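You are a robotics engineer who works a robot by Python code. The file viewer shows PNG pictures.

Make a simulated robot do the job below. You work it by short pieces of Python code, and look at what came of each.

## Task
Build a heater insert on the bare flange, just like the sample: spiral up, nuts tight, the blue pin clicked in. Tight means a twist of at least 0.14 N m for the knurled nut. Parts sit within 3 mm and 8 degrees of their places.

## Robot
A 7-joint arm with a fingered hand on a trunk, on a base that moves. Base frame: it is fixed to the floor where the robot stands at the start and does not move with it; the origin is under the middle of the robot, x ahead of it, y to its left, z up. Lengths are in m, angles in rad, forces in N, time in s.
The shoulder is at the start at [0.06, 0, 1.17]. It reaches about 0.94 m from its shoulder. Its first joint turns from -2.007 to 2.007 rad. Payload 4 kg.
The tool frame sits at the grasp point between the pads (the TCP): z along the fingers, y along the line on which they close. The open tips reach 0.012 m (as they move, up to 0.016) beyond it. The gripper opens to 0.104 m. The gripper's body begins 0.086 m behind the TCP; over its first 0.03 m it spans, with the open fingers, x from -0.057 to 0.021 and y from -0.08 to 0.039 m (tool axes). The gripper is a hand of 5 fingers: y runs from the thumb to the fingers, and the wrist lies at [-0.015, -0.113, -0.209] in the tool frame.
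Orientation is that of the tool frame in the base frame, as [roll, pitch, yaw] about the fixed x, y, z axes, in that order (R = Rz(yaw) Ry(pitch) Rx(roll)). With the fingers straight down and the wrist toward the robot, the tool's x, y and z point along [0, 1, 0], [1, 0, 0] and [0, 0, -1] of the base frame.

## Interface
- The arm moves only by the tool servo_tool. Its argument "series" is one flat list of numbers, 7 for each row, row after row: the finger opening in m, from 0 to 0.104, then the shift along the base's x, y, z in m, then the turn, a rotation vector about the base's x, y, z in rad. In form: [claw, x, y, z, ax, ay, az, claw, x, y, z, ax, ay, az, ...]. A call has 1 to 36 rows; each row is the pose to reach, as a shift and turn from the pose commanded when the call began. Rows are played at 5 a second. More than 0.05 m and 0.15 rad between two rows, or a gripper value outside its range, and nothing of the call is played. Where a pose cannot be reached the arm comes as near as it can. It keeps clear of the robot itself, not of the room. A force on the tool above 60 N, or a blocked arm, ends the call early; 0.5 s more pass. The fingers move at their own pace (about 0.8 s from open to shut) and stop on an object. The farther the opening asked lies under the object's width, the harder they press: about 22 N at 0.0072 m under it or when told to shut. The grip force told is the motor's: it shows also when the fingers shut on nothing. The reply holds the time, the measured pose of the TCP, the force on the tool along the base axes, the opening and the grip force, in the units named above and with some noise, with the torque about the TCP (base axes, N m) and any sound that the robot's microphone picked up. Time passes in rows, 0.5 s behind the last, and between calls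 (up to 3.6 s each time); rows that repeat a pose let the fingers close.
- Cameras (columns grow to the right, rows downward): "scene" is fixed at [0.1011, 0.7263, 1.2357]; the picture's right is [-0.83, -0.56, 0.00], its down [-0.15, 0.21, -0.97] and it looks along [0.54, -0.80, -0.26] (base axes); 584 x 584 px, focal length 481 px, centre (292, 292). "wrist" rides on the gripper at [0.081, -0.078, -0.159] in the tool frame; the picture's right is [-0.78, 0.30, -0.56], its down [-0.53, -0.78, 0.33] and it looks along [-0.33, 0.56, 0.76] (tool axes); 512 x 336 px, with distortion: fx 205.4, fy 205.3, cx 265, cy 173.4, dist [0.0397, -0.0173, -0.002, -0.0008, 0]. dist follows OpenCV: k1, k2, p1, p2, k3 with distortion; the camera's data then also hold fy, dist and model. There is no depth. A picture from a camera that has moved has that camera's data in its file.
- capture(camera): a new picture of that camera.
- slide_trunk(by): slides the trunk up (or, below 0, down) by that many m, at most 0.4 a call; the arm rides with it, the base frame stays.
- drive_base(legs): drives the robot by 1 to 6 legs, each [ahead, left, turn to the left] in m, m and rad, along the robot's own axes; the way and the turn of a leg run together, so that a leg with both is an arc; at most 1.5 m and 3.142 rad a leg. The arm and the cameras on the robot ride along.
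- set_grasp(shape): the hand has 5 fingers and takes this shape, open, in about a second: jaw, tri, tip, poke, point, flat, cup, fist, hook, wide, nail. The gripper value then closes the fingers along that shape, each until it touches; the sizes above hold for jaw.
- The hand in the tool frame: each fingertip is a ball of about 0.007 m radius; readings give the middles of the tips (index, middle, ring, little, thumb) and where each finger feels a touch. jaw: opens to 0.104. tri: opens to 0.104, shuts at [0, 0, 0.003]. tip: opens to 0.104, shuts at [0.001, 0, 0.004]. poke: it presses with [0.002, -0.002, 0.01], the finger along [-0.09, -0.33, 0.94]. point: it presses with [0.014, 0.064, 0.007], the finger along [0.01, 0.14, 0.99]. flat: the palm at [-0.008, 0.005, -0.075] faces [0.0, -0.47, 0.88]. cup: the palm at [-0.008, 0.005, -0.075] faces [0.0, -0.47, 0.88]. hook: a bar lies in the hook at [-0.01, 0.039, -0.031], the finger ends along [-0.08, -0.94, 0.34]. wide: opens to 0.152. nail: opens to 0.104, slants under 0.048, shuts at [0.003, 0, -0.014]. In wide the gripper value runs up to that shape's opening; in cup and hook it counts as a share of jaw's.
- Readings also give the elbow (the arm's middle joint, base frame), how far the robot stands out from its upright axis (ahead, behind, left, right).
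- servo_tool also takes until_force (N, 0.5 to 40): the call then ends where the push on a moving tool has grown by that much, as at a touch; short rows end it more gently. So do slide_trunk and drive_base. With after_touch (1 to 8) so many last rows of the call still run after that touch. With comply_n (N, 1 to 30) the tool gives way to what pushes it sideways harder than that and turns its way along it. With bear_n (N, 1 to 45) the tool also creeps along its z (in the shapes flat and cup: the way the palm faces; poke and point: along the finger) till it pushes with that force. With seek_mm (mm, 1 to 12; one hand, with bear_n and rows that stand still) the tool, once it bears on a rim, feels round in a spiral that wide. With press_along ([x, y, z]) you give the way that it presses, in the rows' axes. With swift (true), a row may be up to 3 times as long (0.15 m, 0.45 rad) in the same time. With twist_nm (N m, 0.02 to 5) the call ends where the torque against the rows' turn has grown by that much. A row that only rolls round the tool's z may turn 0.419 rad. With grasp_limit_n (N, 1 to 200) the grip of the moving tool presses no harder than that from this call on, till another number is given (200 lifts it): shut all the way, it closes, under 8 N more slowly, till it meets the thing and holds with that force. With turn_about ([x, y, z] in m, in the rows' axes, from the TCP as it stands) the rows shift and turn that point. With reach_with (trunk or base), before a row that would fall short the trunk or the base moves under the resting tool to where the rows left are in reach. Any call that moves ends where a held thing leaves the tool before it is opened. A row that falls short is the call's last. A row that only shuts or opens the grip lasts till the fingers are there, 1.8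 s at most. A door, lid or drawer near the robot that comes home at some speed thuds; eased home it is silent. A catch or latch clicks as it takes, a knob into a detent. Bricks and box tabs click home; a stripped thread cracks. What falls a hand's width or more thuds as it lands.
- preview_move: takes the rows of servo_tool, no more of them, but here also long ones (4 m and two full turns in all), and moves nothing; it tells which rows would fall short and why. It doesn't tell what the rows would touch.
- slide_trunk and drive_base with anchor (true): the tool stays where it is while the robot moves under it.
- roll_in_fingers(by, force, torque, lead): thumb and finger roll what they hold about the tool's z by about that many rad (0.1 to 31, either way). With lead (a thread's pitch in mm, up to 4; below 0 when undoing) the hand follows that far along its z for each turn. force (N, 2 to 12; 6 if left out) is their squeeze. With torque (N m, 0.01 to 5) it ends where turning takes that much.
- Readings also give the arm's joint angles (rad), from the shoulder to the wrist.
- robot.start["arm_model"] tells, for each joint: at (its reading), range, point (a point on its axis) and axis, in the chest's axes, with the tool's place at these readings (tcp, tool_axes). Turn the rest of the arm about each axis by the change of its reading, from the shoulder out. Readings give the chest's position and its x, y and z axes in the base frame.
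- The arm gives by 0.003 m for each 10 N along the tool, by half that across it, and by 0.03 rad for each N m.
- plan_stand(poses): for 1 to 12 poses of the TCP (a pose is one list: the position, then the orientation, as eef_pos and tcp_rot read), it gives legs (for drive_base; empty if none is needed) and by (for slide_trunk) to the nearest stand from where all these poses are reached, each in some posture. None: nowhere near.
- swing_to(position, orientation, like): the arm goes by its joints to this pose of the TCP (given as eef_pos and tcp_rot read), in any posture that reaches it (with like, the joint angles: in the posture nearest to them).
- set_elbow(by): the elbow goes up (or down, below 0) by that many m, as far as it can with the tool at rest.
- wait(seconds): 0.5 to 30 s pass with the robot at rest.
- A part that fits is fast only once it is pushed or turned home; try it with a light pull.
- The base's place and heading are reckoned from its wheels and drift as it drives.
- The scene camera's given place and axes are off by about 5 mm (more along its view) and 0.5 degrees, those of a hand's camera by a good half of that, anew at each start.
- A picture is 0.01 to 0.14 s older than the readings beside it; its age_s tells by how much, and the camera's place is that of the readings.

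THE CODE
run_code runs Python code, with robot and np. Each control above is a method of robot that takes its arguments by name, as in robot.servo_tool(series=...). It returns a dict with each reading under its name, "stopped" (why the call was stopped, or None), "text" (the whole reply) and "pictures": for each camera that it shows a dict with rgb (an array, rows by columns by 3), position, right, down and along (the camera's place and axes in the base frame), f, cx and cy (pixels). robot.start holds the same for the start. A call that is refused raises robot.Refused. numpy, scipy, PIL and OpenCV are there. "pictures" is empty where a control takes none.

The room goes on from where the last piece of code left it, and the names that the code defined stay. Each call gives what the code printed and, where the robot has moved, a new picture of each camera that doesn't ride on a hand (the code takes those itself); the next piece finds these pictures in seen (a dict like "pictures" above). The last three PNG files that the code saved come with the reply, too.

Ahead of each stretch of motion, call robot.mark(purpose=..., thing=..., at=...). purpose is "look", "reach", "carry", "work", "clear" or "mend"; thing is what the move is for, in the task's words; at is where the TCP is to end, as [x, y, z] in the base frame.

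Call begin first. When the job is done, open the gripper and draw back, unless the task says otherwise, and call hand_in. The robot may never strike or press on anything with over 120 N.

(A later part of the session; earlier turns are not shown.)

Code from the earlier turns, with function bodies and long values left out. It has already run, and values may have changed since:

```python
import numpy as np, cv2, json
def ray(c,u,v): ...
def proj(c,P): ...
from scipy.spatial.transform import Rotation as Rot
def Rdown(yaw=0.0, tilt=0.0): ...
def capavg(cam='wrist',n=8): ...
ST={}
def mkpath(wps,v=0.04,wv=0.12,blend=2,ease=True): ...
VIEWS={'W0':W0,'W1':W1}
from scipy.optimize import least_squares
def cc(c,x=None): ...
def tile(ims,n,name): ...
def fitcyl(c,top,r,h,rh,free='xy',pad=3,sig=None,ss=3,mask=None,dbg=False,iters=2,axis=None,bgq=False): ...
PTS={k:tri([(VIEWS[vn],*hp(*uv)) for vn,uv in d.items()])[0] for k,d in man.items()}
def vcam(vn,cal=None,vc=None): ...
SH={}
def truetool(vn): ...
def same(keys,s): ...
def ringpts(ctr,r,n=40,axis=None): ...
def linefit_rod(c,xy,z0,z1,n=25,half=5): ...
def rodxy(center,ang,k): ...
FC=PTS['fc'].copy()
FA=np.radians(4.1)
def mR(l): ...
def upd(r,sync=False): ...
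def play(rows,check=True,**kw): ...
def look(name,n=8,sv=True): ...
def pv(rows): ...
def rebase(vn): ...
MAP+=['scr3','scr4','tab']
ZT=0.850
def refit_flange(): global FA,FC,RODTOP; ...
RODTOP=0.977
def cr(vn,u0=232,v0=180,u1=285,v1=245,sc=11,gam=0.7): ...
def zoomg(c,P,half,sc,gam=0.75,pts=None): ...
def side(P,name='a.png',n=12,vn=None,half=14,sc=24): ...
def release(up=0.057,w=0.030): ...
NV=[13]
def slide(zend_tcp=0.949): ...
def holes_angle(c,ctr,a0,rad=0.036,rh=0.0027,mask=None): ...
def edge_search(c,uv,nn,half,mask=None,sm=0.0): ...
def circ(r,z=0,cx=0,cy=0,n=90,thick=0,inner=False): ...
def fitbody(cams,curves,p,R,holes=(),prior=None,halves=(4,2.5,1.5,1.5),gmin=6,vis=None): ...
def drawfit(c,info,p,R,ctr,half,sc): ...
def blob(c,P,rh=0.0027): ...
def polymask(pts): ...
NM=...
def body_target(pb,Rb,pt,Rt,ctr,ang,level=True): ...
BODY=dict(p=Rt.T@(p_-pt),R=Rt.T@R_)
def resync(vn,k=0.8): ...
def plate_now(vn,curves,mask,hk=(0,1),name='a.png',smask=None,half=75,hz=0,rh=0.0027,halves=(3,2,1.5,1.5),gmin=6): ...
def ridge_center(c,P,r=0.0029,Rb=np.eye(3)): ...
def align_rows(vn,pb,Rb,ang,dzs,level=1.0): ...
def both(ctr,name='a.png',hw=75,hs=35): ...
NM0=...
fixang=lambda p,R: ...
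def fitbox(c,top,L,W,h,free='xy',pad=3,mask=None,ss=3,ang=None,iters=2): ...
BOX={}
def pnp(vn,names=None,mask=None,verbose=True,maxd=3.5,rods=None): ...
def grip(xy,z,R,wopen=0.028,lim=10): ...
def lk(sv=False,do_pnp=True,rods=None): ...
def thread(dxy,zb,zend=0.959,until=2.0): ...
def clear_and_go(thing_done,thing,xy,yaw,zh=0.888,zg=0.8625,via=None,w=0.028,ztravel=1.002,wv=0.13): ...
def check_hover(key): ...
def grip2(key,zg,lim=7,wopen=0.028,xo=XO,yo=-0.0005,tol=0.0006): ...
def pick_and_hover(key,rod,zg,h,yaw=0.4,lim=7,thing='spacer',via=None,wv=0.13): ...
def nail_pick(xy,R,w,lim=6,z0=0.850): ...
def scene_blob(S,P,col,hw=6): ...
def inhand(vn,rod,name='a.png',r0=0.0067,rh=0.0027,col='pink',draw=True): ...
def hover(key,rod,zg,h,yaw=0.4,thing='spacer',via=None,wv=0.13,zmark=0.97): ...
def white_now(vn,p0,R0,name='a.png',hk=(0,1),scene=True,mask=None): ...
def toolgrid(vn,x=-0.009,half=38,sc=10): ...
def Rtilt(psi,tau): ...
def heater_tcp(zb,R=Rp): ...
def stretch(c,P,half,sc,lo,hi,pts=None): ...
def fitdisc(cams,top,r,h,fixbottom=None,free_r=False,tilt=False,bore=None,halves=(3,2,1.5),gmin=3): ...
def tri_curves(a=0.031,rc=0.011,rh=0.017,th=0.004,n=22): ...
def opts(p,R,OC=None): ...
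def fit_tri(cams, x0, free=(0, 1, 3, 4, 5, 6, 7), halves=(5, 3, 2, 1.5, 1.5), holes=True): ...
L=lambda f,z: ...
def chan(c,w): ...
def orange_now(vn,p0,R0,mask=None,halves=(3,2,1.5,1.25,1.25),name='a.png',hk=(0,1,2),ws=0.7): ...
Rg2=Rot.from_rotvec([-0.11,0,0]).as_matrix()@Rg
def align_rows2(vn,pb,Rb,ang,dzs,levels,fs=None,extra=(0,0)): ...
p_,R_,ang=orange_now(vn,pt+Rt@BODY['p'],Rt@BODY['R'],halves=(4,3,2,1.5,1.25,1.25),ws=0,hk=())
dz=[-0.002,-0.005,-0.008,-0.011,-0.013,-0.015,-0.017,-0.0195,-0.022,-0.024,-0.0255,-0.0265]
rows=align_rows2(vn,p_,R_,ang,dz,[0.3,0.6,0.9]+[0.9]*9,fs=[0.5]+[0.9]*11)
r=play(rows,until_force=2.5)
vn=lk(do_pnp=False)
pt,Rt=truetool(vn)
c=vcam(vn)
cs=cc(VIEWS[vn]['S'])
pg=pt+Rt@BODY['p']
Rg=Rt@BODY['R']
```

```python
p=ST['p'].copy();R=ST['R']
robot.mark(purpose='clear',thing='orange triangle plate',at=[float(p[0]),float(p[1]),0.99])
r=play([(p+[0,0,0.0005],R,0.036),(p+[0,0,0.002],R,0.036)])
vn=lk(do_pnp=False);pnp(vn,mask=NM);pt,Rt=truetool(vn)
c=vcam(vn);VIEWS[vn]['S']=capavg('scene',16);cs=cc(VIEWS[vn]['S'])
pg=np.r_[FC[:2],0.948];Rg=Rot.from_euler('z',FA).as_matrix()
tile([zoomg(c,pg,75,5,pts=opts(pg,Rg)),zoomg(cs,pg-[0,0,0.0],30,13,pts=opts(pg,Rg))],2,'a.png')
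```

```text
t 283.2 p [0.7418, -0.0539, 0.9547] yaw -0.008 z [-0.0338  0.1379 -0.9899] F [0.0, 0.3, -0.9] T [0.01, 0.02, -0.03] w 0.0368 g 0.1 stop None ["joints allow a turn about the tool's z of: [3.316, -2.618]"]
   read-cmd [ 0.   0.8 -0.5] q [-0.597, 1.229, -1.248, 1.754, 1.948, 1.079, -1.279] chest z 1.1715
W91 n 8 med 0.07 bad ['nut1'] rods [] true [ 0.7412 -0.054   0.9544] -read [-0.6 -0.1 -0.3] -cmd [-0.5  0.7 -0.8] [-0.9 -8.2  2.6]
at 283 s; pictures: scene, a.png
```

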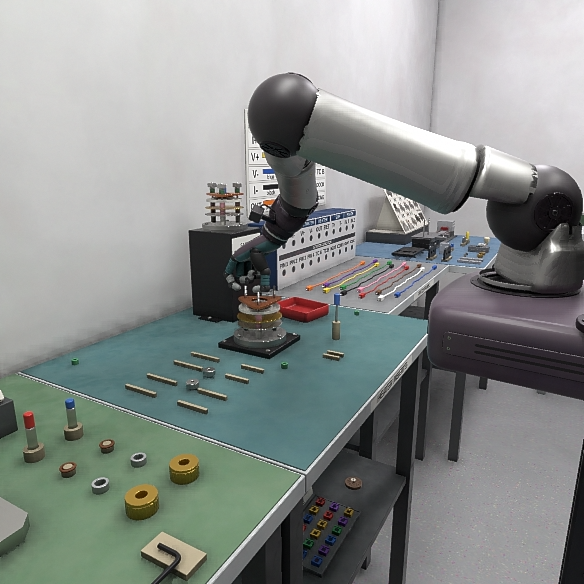

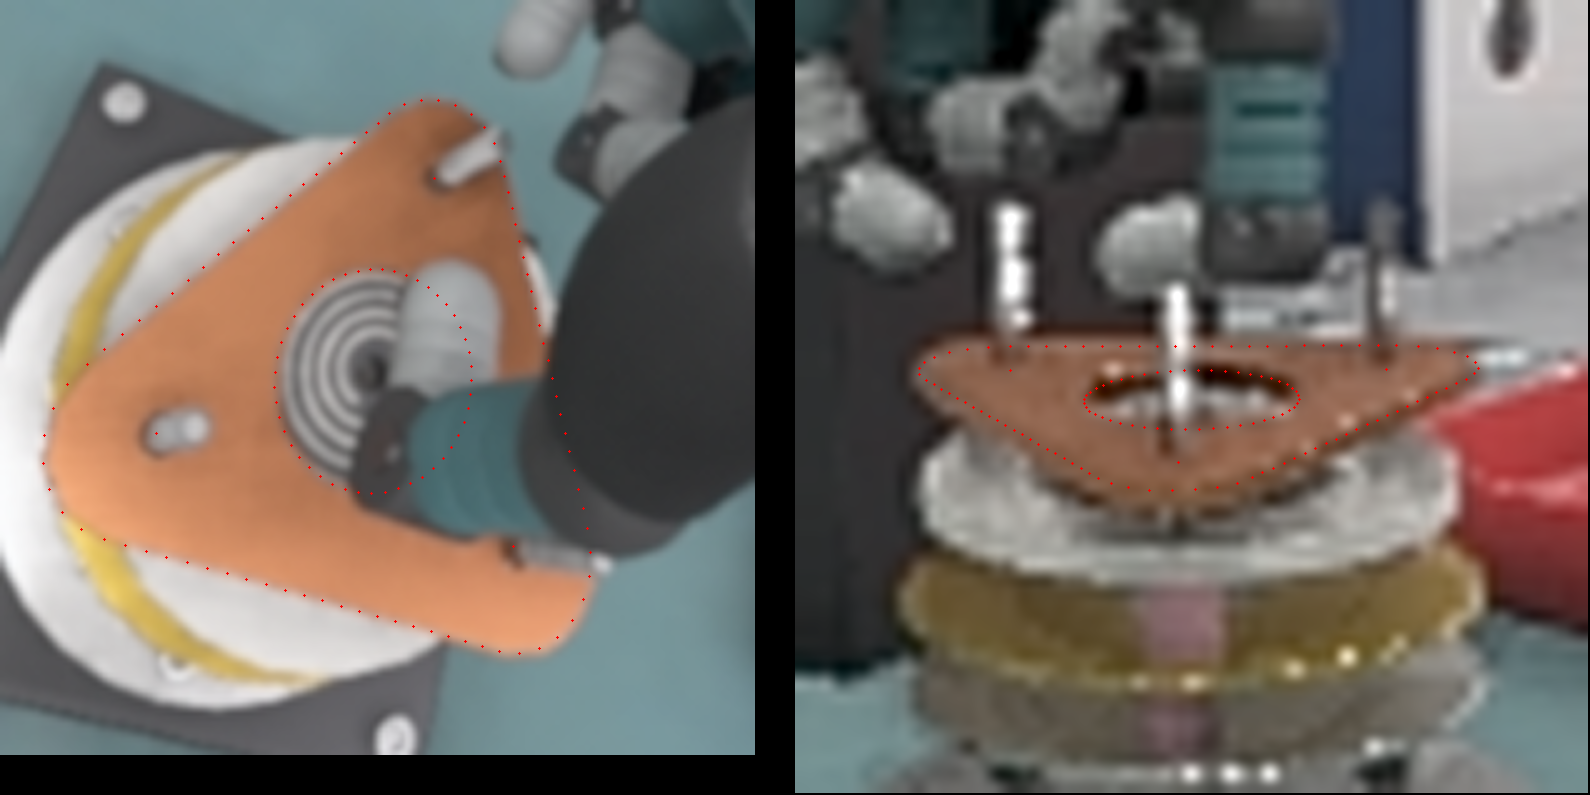

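```python
p_,R_,ang=orange_now(vn,pg+[0,0,0.001],Rg,halves=(3,2,1.5,1.25,1.25),ws=0.7,hk=())
S=capavg('scene',24);cs=cc(S)
tile([zoomg(cs,np.array([0.918,-0.187,1.135]),30,13),zoomg(cs,np.r_[FC[:2],0.925],38,10)],2,'b.png')
```

```text
W91 [ 0.7072 -0.0549  0.9482] normal [-0.0147  0.0221  0.9996] turn needed 0.10 deg tool [ -2.17 -33.77   7.09] n tool [ 0.1585 -0.0479 -0.9862] to centre [-0.08  0.61] sd [0.04 0.06 0.26 7.27 6.9  2.03]
    [(52, 0.02, 0.15), (16, 0.03, 0.14), (22, -0.1, 0.12)]
    edges in tool [array([ -0.7, -16.3,   6.5]), array([ 2.2, 17.1,  5.3])]
    hole undersides - rod tips [array([  0.1,  -0.8, -32.3]), array([  0.2,  -0.7, -33.7]), array([  0.1,  -0.7, -32.3])]
at 283 s; pictures: a.png, b.png
```

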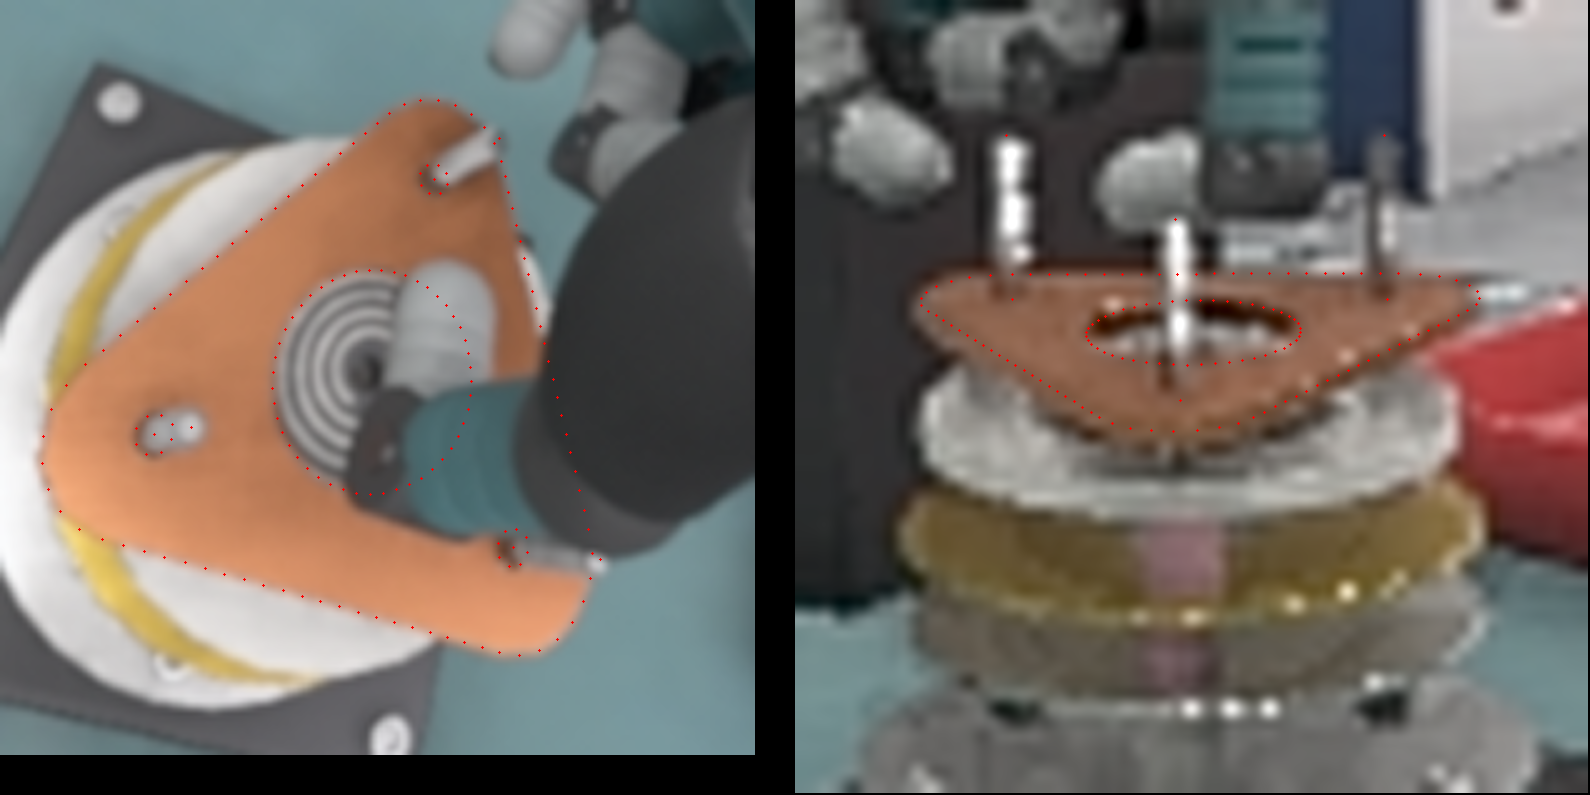

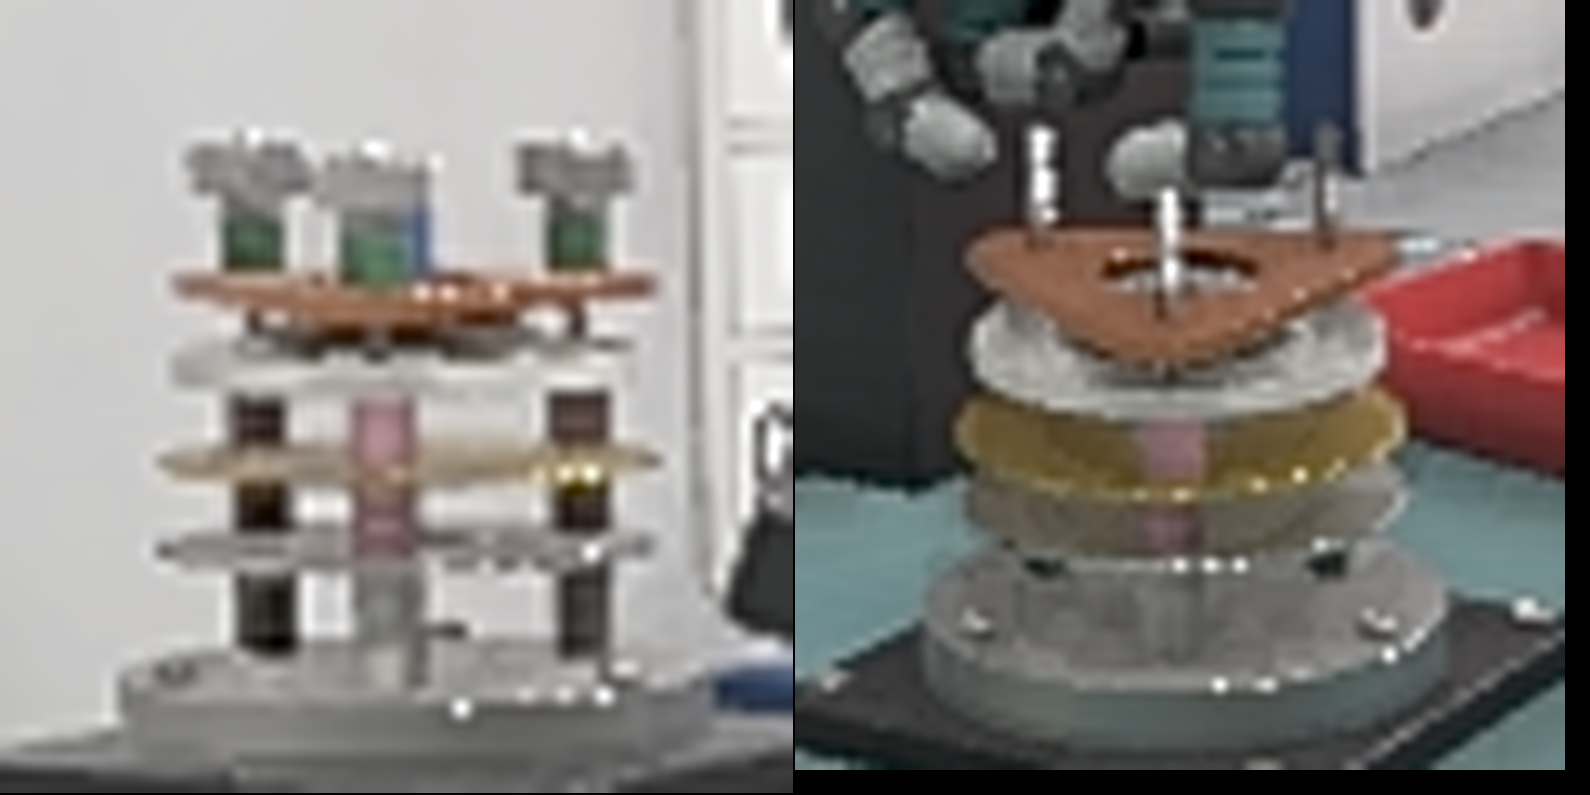

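```python
STACK=0.9485
print(SH['green1'],SH['greenA'],SH['green2'],SH['nut1'])
def nail_go(thing,xy,yaw,w,zh=0.868,ztravel=0.988,via=None,wv=0.13,tau=0.0):
    p=ST['p'].copy();R=ST['R'];Rn=Rtilt(yaw,tau);xy=np.array(xy[:2])-(Rn@np.array([0.002,-0.0007,-0.014]))[:2]
    robot.mark(purpose='reach',thing=thing,at=[float(xy[0]),float(xy[1]),0.844])
    u=xy-p[:2];L=np.linalg.norm(u);u/=L
    wps=[(np.r_[p[:2],ztravel+0.004],R,None,0.022)]
    wps+=via or [(np.r_[p[:2]+u*min(L,max(0.55*L,0.125)),ztravel],Rot.from_rotvec(0.75*Rot.from_matrix(Rn@R.T).as_rotvec()).as_matrix()@R,w)]
    wps+=[(np.r_[xy,zh+0.03],Rn,w),(np.r_[xy,zh],Rn,w,0.02),(np.r_[xy,zh],Rn,w)]
    return mkpath(wps,0.04,wv,1.5)
rows=nail_go('green spacer',PTS['green1'],0.4,0.024,via=[(np.r_[0.63,0.006,0.988],Rdown(0.3),0.026),(np.r_[0.595,0.019,0.95],Rdown(0.4),0.024)])
for r_ in rows: print(r_[0].round(4),round(r_[2],3))
pv(rows)
```

```text
(0.0069, 0.009, 0.0027) (0.0069, 0.009, 0.0027) (0.0069, 0.009, 0.0027) (0.012, 0.007, 0.003)
[ 0.7418 -0.0547  0.9627] 0.036
[ 0.7403 -0.0539  0.9808] 0.036
[ 0.7225 -0.0442  0.9906] 0.034
[ 0.6891 -0.0261  0.9901] 0.031
[ 0.6547 -0.0074  0.9887] 0.028
[0.6235 0.0079 0.9774] 0.026
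[0.6011 0.0166 0.95  ] 0.024
[0.5931 0.0192 0.9148] 0.024
[0.5922 0.0194 0.8866] 0.024
[0.5921 0.0194 0.8716] 0.024
[0.5921 0.0194 0.868 ] 0.024
11 every row is in reach
fingertips at the last pose, as now bent (base frame): [[0.614, 0.031, 0.881], [0.591, 0.009, 0.914], [0.594, -0.007, 0.924], [0.598, -0.017, 0.929], [0.567, 0.011, 0.882]]
at 283 s; pictures: scene
```

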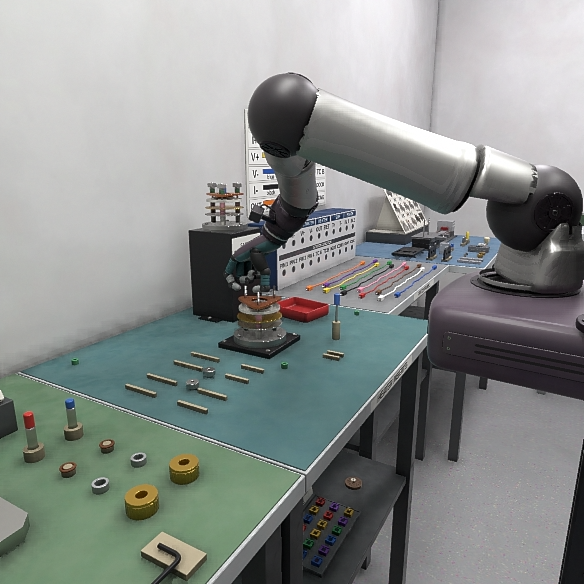

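```python
r=play(rows);print(r['fingertips'])
def green_hover(key,do_pnp=True):
    vn=lk(do_pnp=False)
    if do_pnp: pnp(vn,mask=NM,names=[k for k in MAP+list(BOX) if k!=key])
    c=vcam(vn);pt,Rt=truetool(vn)
    f=fitcyl(c,PTS[key],*SH[key],mask=NM,iters=3);f2=fitcyl(c,f['top'],*SH[key],mask=NM,iters=2,free='xyrhH')
    print(f['top'],PTS[key],'rms %.1f'%f['rms'],'free',[round(float(f2[k]),4) for k in 'xyrhH'],'tool',(Rt.T@(f['top']-pt)*1e3).round(1))
    pts=np.vstack([ringpts(f['top'],SH[key][0]),ringpts(f['top'],SH[key][2],10),ringpts(np.r_[f['top'][:2],ZT],SH[key][0])])
    tile([zoomg(c,f['top'],22,16,pts=pts),zoomg(c,f['top'],88,4)],2,'a.png')
    return vn,f['top']
vn,top=green_hover('green1')
```

```text
t 285.8 p [0.5919, 0.0185, 0.8687] yaw 0.408 z [ 0.0086 -0.0007 -1.    ] F [-0.5, 0.1, -0.7] T [-0.02, 0.06, -0.02] w 0.0249 g 0.0 stop None ["joints allow a turn about the tool's z of: [6.283, -1.571]"]
   read-cmd [-0.2 -0.9  0.7] q [-0.834, 1.323, -1.077, 2.217, 2.347, 1.248, -2.051] chest z 1.1705
[[0.002, 0.02, -0.014], [-0.009, -0.0037, -0.0468], [-0.0252, -0.0066, -0.0556], [-0.0371, -0.0077, -0.0615], [0.0019, -0.0195, -0.0148]]
W92 n 7 med 0.16 bad ['D3'] rods [] true [0.5916 0.0183 0.8673] -read [-0.3 -0.2 -1.4] -cmd [-0.5 -1.  -0.7] [ 0.3 -8.4  6.1]
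[0.5905 0.0207 0.8597] [0.5907 0.0209 0.8597] rms 6.0 free [0.5904, 0.0208, 0.0067, 0.0086, 0.0027] tool [ 2.7 -0.2  7.6]
at 286 s; pictures: scene, a.png
```

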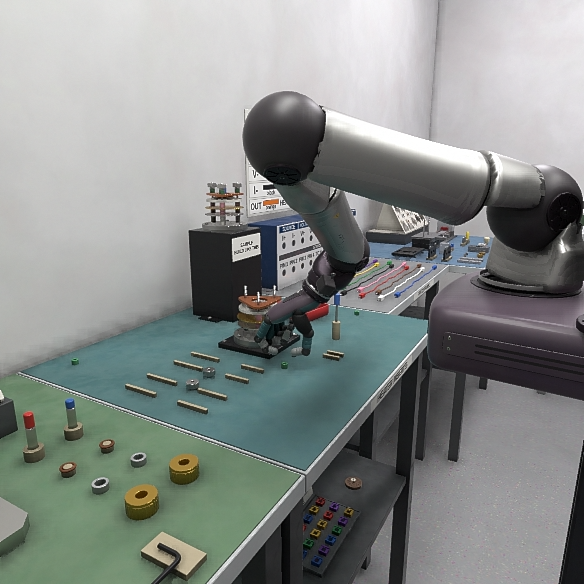

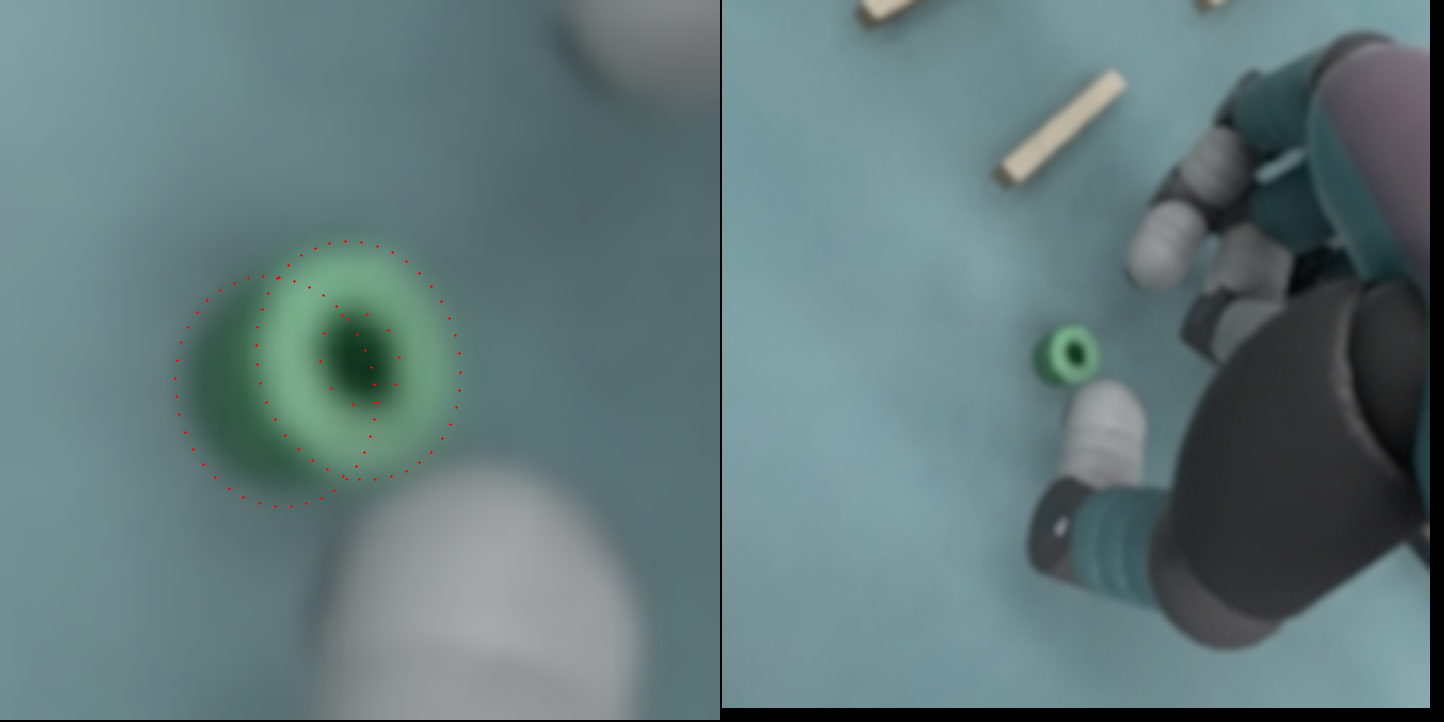

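```python
def nail_grip(vn,top,w,xo=0.003,yo=-0.0003,lim=6,k=0.9):
    pt,Rt=truetool(vn);R=ST['R'];e=top[:2]-(pt+Rt@[xo,yo,-0.014])[:2];print('correction',(e*1e3).round(1))
    resync(vn,0.6)
    return nail_pick(ST['p'][:2]+k*e,R,w,lim=lim,z0=0.849)
def look_grip(top,r0,rh,h):
    vn=lk(do_pnp=False);c=vcam(vn);pt,Rt=truetool(vn);S=capavg('scene',12);VIEWS[vn]['S']=S
    pts=np.vstack([ringpts(top,r0),ringpts(top,rh,10),ringpts(top-[0,0,h],r0)])
    tile([zoomg(c,top,24,15,pts=pts),zoomg(cc(S),top,18,20,pts=pts[::2])],2,'a.png');return vn
r=nail_grip(vn,top,0.024)
MAP.remove('green1')
vn=look_grip(top,0.0068,0.0027,0.009)
```

```text
correction [ 0.4 -0.2]
t 286.8 p [0.5931, 0.0194, 0.8489] yaw 0.408 z [ 0.0072 -0.0001 -1.    ] F [-0.3, -1.3, -0.4] T [0.02, 0.0, 0.02] w 0.0249 g 0.1 stop None ["joints allow a turn about the tool's z of: [6.283, -1.571]"]
   read-cmd [ 0.9  0.8 -0.1] q [-0.819, 1.363, -1.03, 2.194, 2.403, 1.244, -2.073] chest z 1.1706
t 288.6 p [0.5925, 0.0186, 0.8433] yaw 0.408 z [ 0.0072 -0.0001 -1.    ] F [0.0, -1.0, 1.5] T [0.03, -0.06, -0.01] w 0.024 g 0.0 stop stopped in row 7: the force on the tool changed by as much as was asked; the commanded pose now lies on the row's line, as far along as the tool got ['touch: [[0.0067, 0.0151, -0.0067], -, -, -, -]', "joints allow a turn about the tool's z of: [6.283, -1.571]", "stopped in row 7: the force on the tool changed by as much as was asked; the commanded pose now lies on the row's line, as far along as the tool got"]
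   read-cmd [0. 0. 0.] q [-0.813, 1.374, -1.016, 2.189, 2.419, 1.243, -2.08] chest z 1.1706
t 290.8 p [0.5938, 0.02, 0.8434] yaw 0.408 z [ 0.0091  0.0007 -1.    ] F [0.6, -1.2, 3.8] T [0.02, -0.03, -0.01] w 0.0074 g 5.8 stop None ['mean force: [-0.08, -0.02, 3.45]', 'touch: [[0.0031, 0.0069, -0.0094], -, -, -, [0.0038, -0.0073, -0.0143]]', "joints allow a turn about the tool's z of: [6.283, -1.571]"]
   read-cmd [0. 0. 0.] q [-0.815, 1.374, -1.016, 2.189, 2.421, 1.241, -2.08] chest z 1.1706
[[0.0037, 0.0099, -0.0142], [-0.0087, -0.0026, -0.0573], [-0.025, -0.0052, -0.0643], [-0.0366, -0.0064, -0.07], [0.0016, -0.0137, -0.0151]]
at 291 s; pictures: scene, a.png
```

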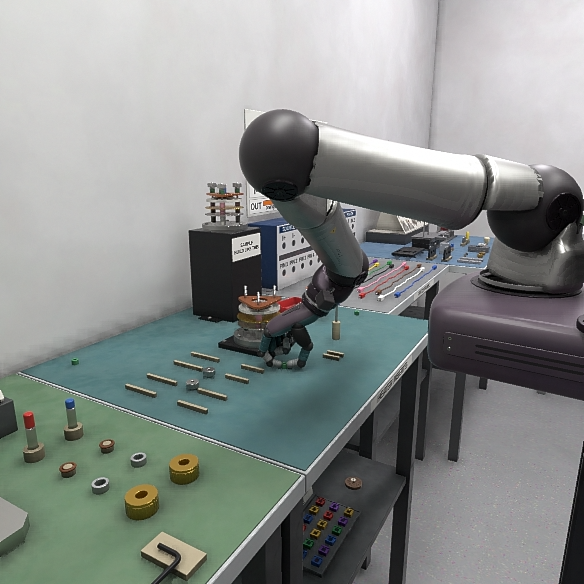

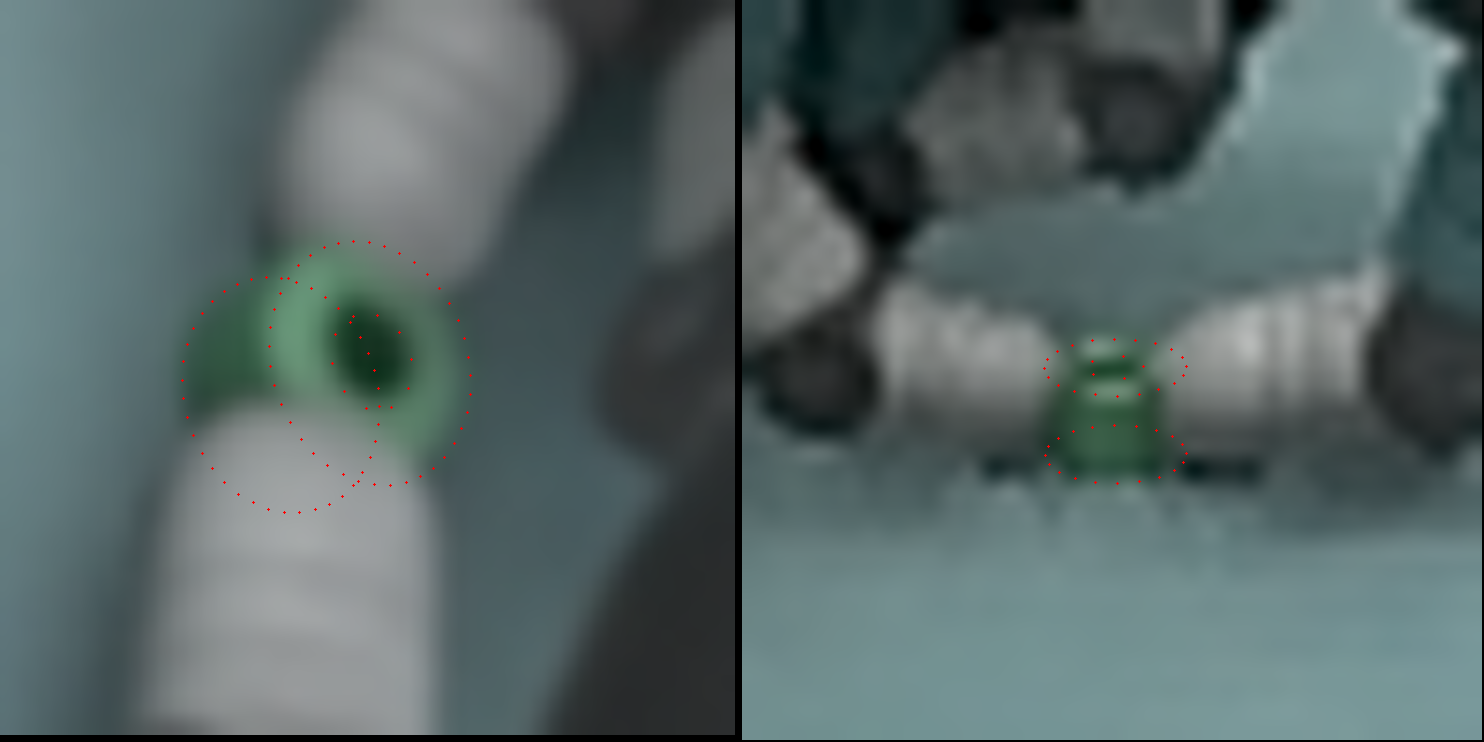

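```python
def bore_uv(c,P,r0=0.0068,rh=0.0027):
    return fitcyl(c,P,rh,0,0,pad=2,iters=3)
def nail_hover(thing,rod,ih,yaw=0.4,via=None,gap=0.007,wv=0.13,zmark=0.95,v=0.035):
    """ih: tool-frame point of the part's underside centre"""
    Rn=Rdown(yaw);rl=rodxy(FC,FA,rod);t=np.r_[rl,RODTOP+gap]-Rn@ih
    robot.mark(purpose='carry',thing=thing,at=[float(t[0]),float(t[1]),zmark])
    p=ST['p'].copy();u=t[:2]-p[:2];L=np.linalg.norm(u);u/=L
    wps=[(p+[0,0,0.012],None,0.0,0.008),(p+[0,0,0.03],None,0.0,0.02)]+(via or [(np.r_[t[:2]-u*min(L,max(0.13,0.55*L)),t[2]+0.012],Rn,0.0)])+[(np.r_[t[:2]-0.01*u,t[2]+0.009],Rn,0.0),(t,Rn,0.0,0.012),(t,Rn,0.0)]
    return mkpath(wps,v,wv,1.5)
c=vcam(vn);pt,Rt=truetool(vn);f=bore_uv(c,top);print(f['top'],Rt.T@(f['top']-pt)*1e3,f['uv'])
GUV=f['uv'];GT=Rt.T@(f['top']-pt)
IH=np.array([GT[0],GT[1],-0.0065])
rows=nail_hover('green spacer','L',IH,via=[(np.r_[0.600,0.016,0.95],Rdown(0.4),0.0),(np.r_[0.63,0.003,0.99],Rdown(0.4),0.0)])
for r_ in rows: print(r_[0].round(4),round(r_[2],3))
r=play(rows);print(r['fingertips'])
vn=lk(do_pnp=False);pnp(vn,mask=NM0)
c=vcam(vn);pt,Rt=truetool(vn);S=capavg('scene',16);VIEWS[vn]['S']=S
tg=pt+Rt@GT;f=bore_uv(c,tg);print(f['uv'],GUV,f['top'],rodxy(FC,FA,'L'))
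xy=rodxy(FC,FA,'L')
pts=np.vstack([ringpts(tg,0.0068),ringpts(tg,0.0027,10),ringpts(tg-[0,0,0.0097],0.0068),np.c_[np.tile(xy,(11,1)),np.linspace(.947,.977,11)]])
tile([zoomg(c,tg-[0,0,0.01],24,15,pts=pts),zoomg(cc(S),tg-[0,0,0.012],15,24,pts=pts[::2])],2,'a.png')
```

```text
[0.5908 0.0212 0.8597] [  2.1649  -1.3427 -17.0083] [268.1749 207.9468]
[0.5922 0.0186 0.8441] 0.0
[0.5922 0.0186 0.8519] 0.0
[0.5926 0.0184 0.8682] 0.0
[0.5947 0.0177 0.8966] 0.0
[0.5984 0.0165 0.9301] 0.0
[0.6091 0.012  0.9605] 0.0
[0.6296 0.0028 0.9824] 0.0
[ 0.6569 -0.0104  0.9881] 0.0
[ 0.6793 -0.0214  0.984 ] 0.0
[ 0.6876 -0.0254  0.9789] 0.0
[ 0.689  -0.0261  0.9775] 0.0
t 293.4 p [0.6908, -0.025, 0.9787] yaw 0.407 z [ 0.0067 -0.0015 -1.    ] F [0.0, -0.1, 0.1] T [0.03, 0.03, 0.02] w 0.0072 g 6.0 stop None ['touch: [[0.0029, 0.005, -0.0125], -, -, -, [0.0037, -0.007, -0.0153]]', "joints allow a turn about the tool's z of: [4.014, -1.92]"]
   read-cmd [1.8 1.1 1.2] q [-0.702, 1.148, -1.309, 1.918, 1.934, 1.239, -1.754] chest z 1.1703
[[0.0036, 0.0098, -0.013], [-0.0087, -0.0026, -0.0573], [-0.0253, -0.005, -0.065], [-0.0374, -0.0058, -0.0709], [0.0016, -0.0137, -0.0151]]
W94 n 10 med 0.09 bad ['nut1'] rods [] true [ 0.6897 -0.0253  0.9786] -read [-1.1 -0.3 -0.1] -cmd [0.8 0.8 1.1] [-0.4 -6.3  6.2]
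[268.2041 207.8774] [268.1749 207.9468] [ 0.6876 -0.0238  0.9956] [ 0.6869 -0.0246]
at 293 s; pictures: scene, a.png
```

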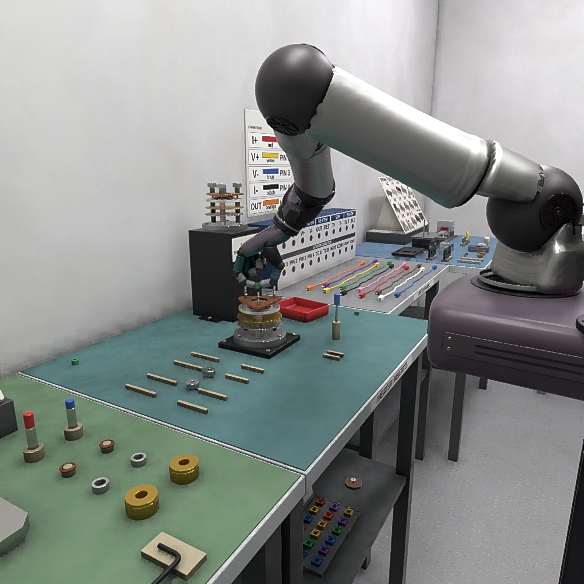

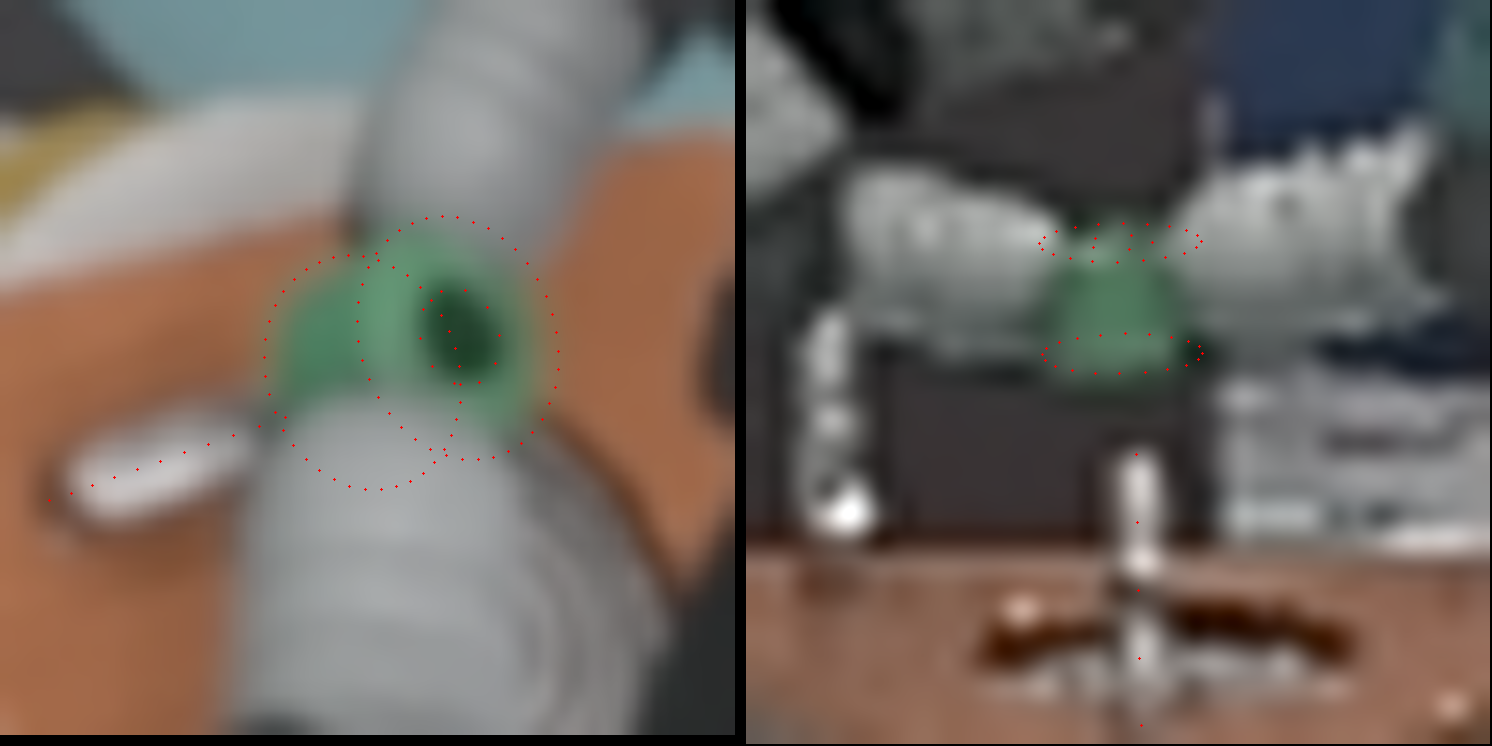

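```python
def green_now(vn,rod,GT,h=0.0095,draw=True):
    c=vcam(vn);pt,Rt=truetool(vn);S=VIEWS[vn]['S'];cs=cc(S);xy=rodxy(FC,FA,rod)
    f=bore_uv(c,pt+Rt@GT);o,d=ray(c,*f['uv']);tg=f['top']
    uv=proj(cs,tg-[0,0,h*0.72])[0];u0,v0=int(round(uv[0])),int(round(uv[1]));I=S['f32'][v0-1:v0+2,u0-7:u0+8]
    ch=(I[...,1]-0.5*(I[...,0]+I[...,2])).mean(0);w=np.clip(ch-0.2*ch.max(),0,0.6*ch.max());us=u0+(w*np.arange(-7,8)).sum()/w.sum()
    J=S['f32'][v0-6:v0+7,int(round(us))-1:int(round(us))+2];cv_=(J[...,1]-0.5*(J[...,0]+J[...,2])).mean(1);k=int(np.argmax(cv_));lvl=0.5*(cv_[k]+cv_[-1])
    j=k
    while j<12 and cv_[j+1]>lvl: j+=1
    vb=v0-6+j+(cv_[j]-lvl)/(cv_[j]-cv_[min(j+1,12)]+1e-9)
    hd=cs['position']-tg;hd[2]=0;hd/=np.linalg.norm(hd)
    def F(t):
        top=o+t[0]*d;tl=Rt.T@(top-pt)
        return [(proj(cs,top-[0,0,h*0.72])[0][0]-us)/0.25,(proj(cs,top-[0,0,h]+0.0068*hd)[0][1]-vb)/0.5,(tl[2]+0.0160)/0.0007]
    s=least_squares(F,[np.linalg.norm(tg-o)],x_scale=1e-3);top=o+s.x[0]*d;tl=Rt.T@(top-pt)
    print(vn,'in hand',(tl*1e3).round(1),'res',np.round(s.fun,1),'to rod',((xy-top[:2])*1e3).round(1),'underside %.4f'%(top[2]-h),'uv',f['uv'].round(2))
    if draw:
        pts=np.vstack([ringpts(top,0.0068),ringpts(top,0.0027,10),ringpts(top-[0,0,h],0.0068),np.c_[np.tile(xy,(11,1)),np.linspace(.947,.977,11)]])
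        tile([zoomg(c,top-[0,0,0.01],24,15,pts=pts),zoomg(cs,top-[0,0,0.012],15,24,pts=pts[::2])],2,'a.png')
    return xy-top[:2],top[2]-h
dxy,zb=green_now(vn,'L',GT)
```

```text
W94 in hand [  1.7  -0.8 -16.1] res [ 0.   0.4 -0.2] to rod [-1.3 -0.6] underside 0.9852 uv [268.2  207.88]
at 293 s; pictures: a.png
```

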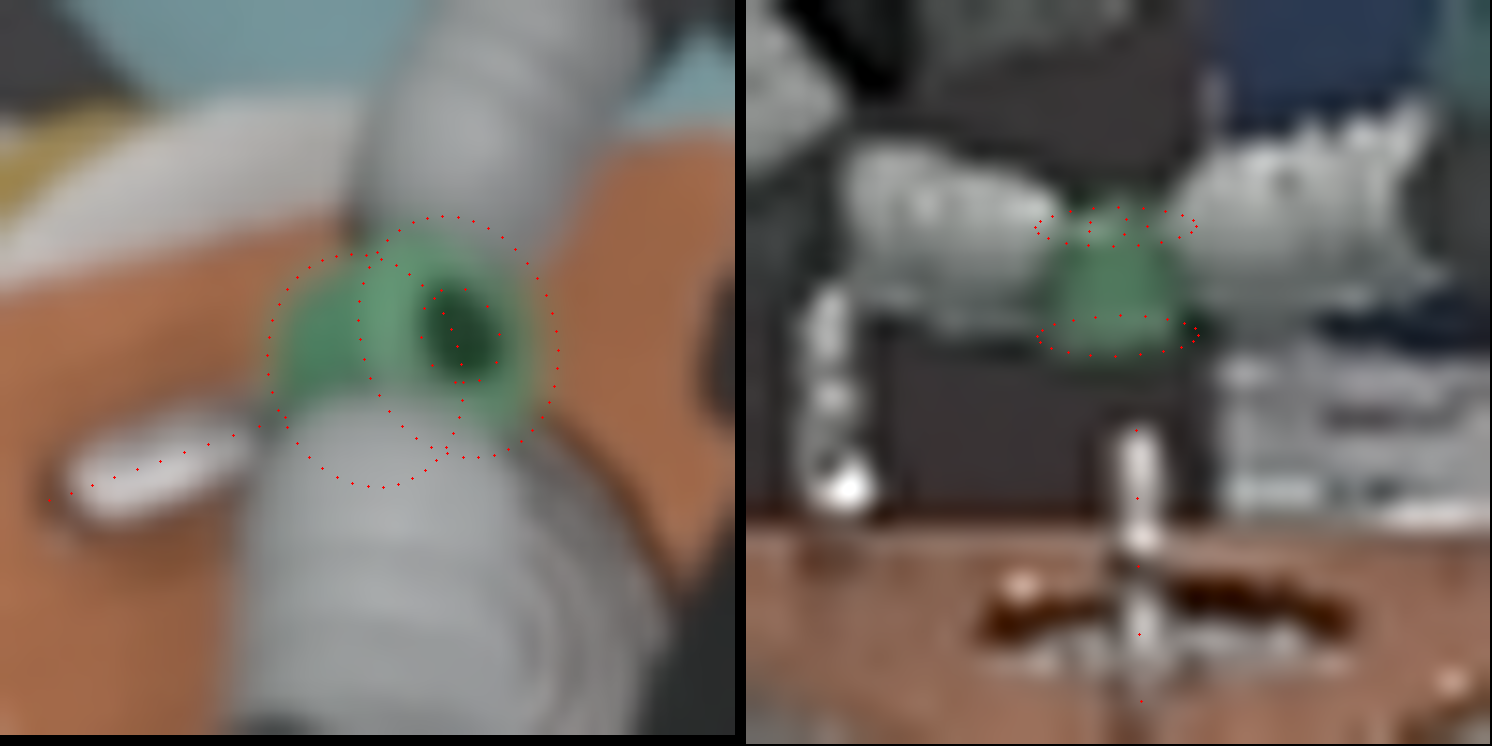

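```python
resync(vn)
ok=thread(dxy,zb,zend=0.958,until=2.0);print(ok,ST['r']['fingertips'])
```

```text
t 295.2 p [0.6878, -0.0265, 0.9675] yaw 0.407 z [ 0.0075 -0.0033 -1.    ] F [1.4, -0.1, -0.4] T [0.01, -0.04, -0.01] w 0.0071 g 5.7 stop stopped in row 6: the force on the tool changed by as much as was asked; the commanded pose now lies on the row's line, as far along as the tool got ['touch: [[0.0018, 0.0048, -0.0112], -, -, -, [0.0036, -0.0071, -0.0146]]', "joints allow a turn about the tool's z of: [4.014, -1.92]", "stopped in row 6: the force on the tool changed by as much as was asked; the commanded pose now lies on the row's line, as far along as the tool got"]
   read-cmd [0. 0. 0.] q [-0.691, 1.161, -1.286, 1.923, 1.957, 1.23, -1.777] chest z 1.1703
STOPPED, underside at 0.9743
False [[0.0036, 0.0098, -0.013], [-0.0087, -0.0026, -0.0573], [-0.0253, -0.005, -0.065], [-0.0374, -0.0058, -0.0709], [0.0036, -0.0128, -0.015]]
at 295 s; pictures: scene, a.png
```

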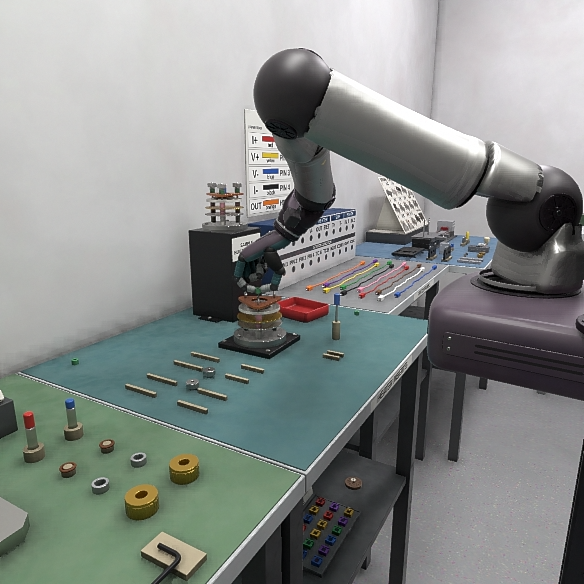

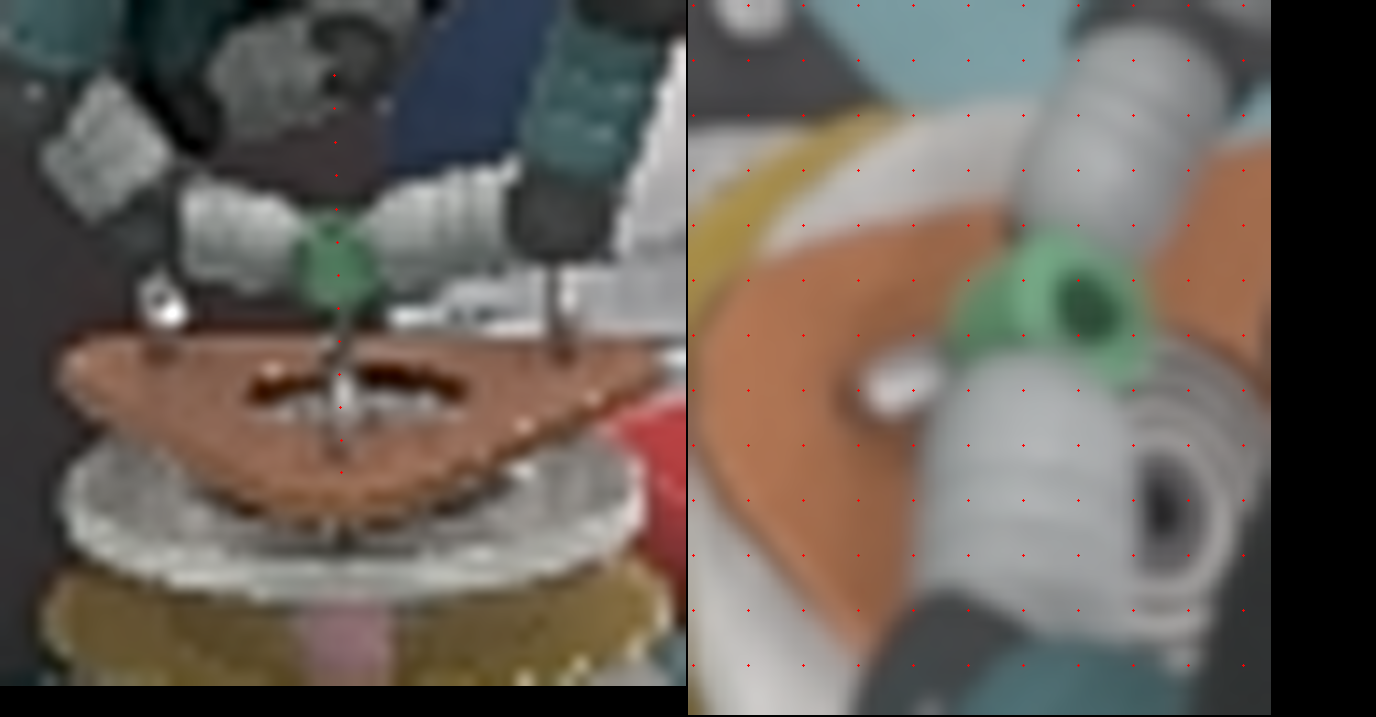

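```python
vn='W%d'%NV[0];pnp(vn,mask=NM0);VIEWS[vn]['S']=capavg('scene',16)
GT=np.array([0.0017,-0.0008,-0.0161])
dxy,zb=green_now(vn,'L',GT)
```

```text
W95 n 10 med 0.11 bad ['nut1'] rods [] true [ 0.6891 -0.0261  0.9681] -read [1.3 0.4 0.6] -cmd [ 0.8 -0.1  0.6] [-1.7 -7.3  5.7]
W95 in hand [  2.2  -1.  -16.2] res [-0.6 -0.1 -0.3] to rod [-0.3 -0.1] underside 0.9747 uv [267.72 207.73]
at 295 s; pictures: a.png
```

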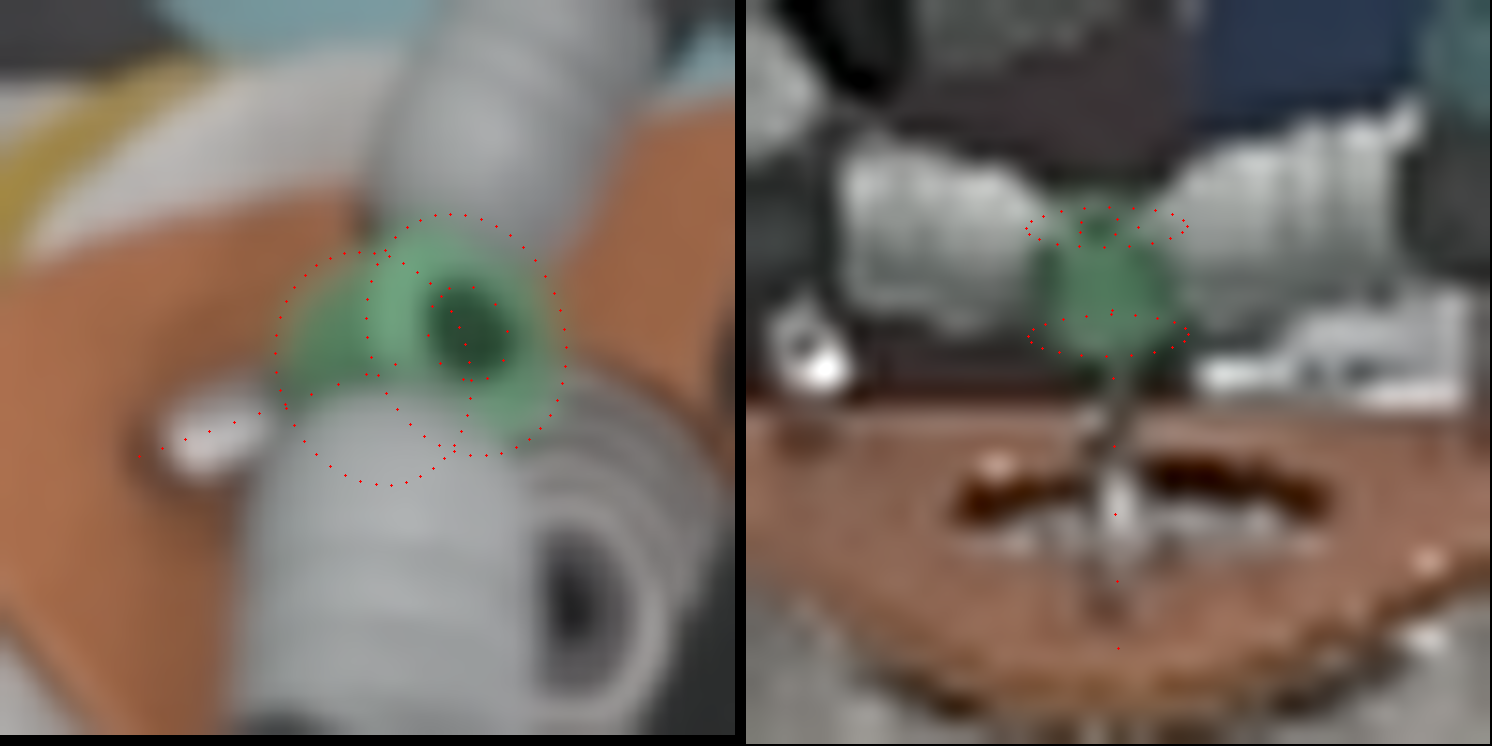

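```python
def go_on(dxy,zb,zend=0.958,until=3.0,first=(0.0012,0.0026,0.0045)):
    p=ST['p'].copy();R=ST['R'];d=np.r_[dxy,0.];rem=zb-zend;z=[f for f in first if f<rem]
    n=int(np.ceil((rem-z[-1])/0.004));z+=list(np.linspace(z[-1],rem,n+1)[1:])
    r=play([(p+d-[0,0,zz],R,0) for zz in z],until_force=until)
    if r['stopped']: ST['p']=np.r_[(p+d)[:2],ST['mp'][2]];print('STOPPED, underside at %.4f'%(zb+ST['mp'][2]-p[2]))
    vn=lk(do_pnp=False);side(np.r_[ST['p'][:2],ST['p'][2]],vn=vn,half=24,sc=14)
    return not r['stopped']
ok=go_on(0.5*dxy,zb);print(ok,ST['r']['fingertips'])
```

```text
t 297.0 p [0.6892, -0.0259, 0.9518] yaw 0.406 z [ 0.0086 -0.0007 -1.    ] F [2.2, 1.2, 0.4] T [0.0, 0.04, -0.04] w 0.0071 g 5.7 stop None ['touch: [[0.0018, 0.005, -0.0107], -, -, -, [0.0041, -0.007, -0.0151]]', "joints allow a turn about the tool's z of: [1.047, -1.92]"]
   read-cmd [1.1 0.2 1. ] q [-0.677, 1.183, -1.251, 1.923, 1.995, 1.218, -1.805] chest z 1.1706
True [[0.0038, 0.0103, -0.0139], [-0.0087, -0.0026, -0.0573], [-0.0253, -0.005, -0.065], [-0.0374, -0.0058, -0.0709], [0.0036, -0.0128, -0.015]]
at 297 s; pictures: scene, a.png
```

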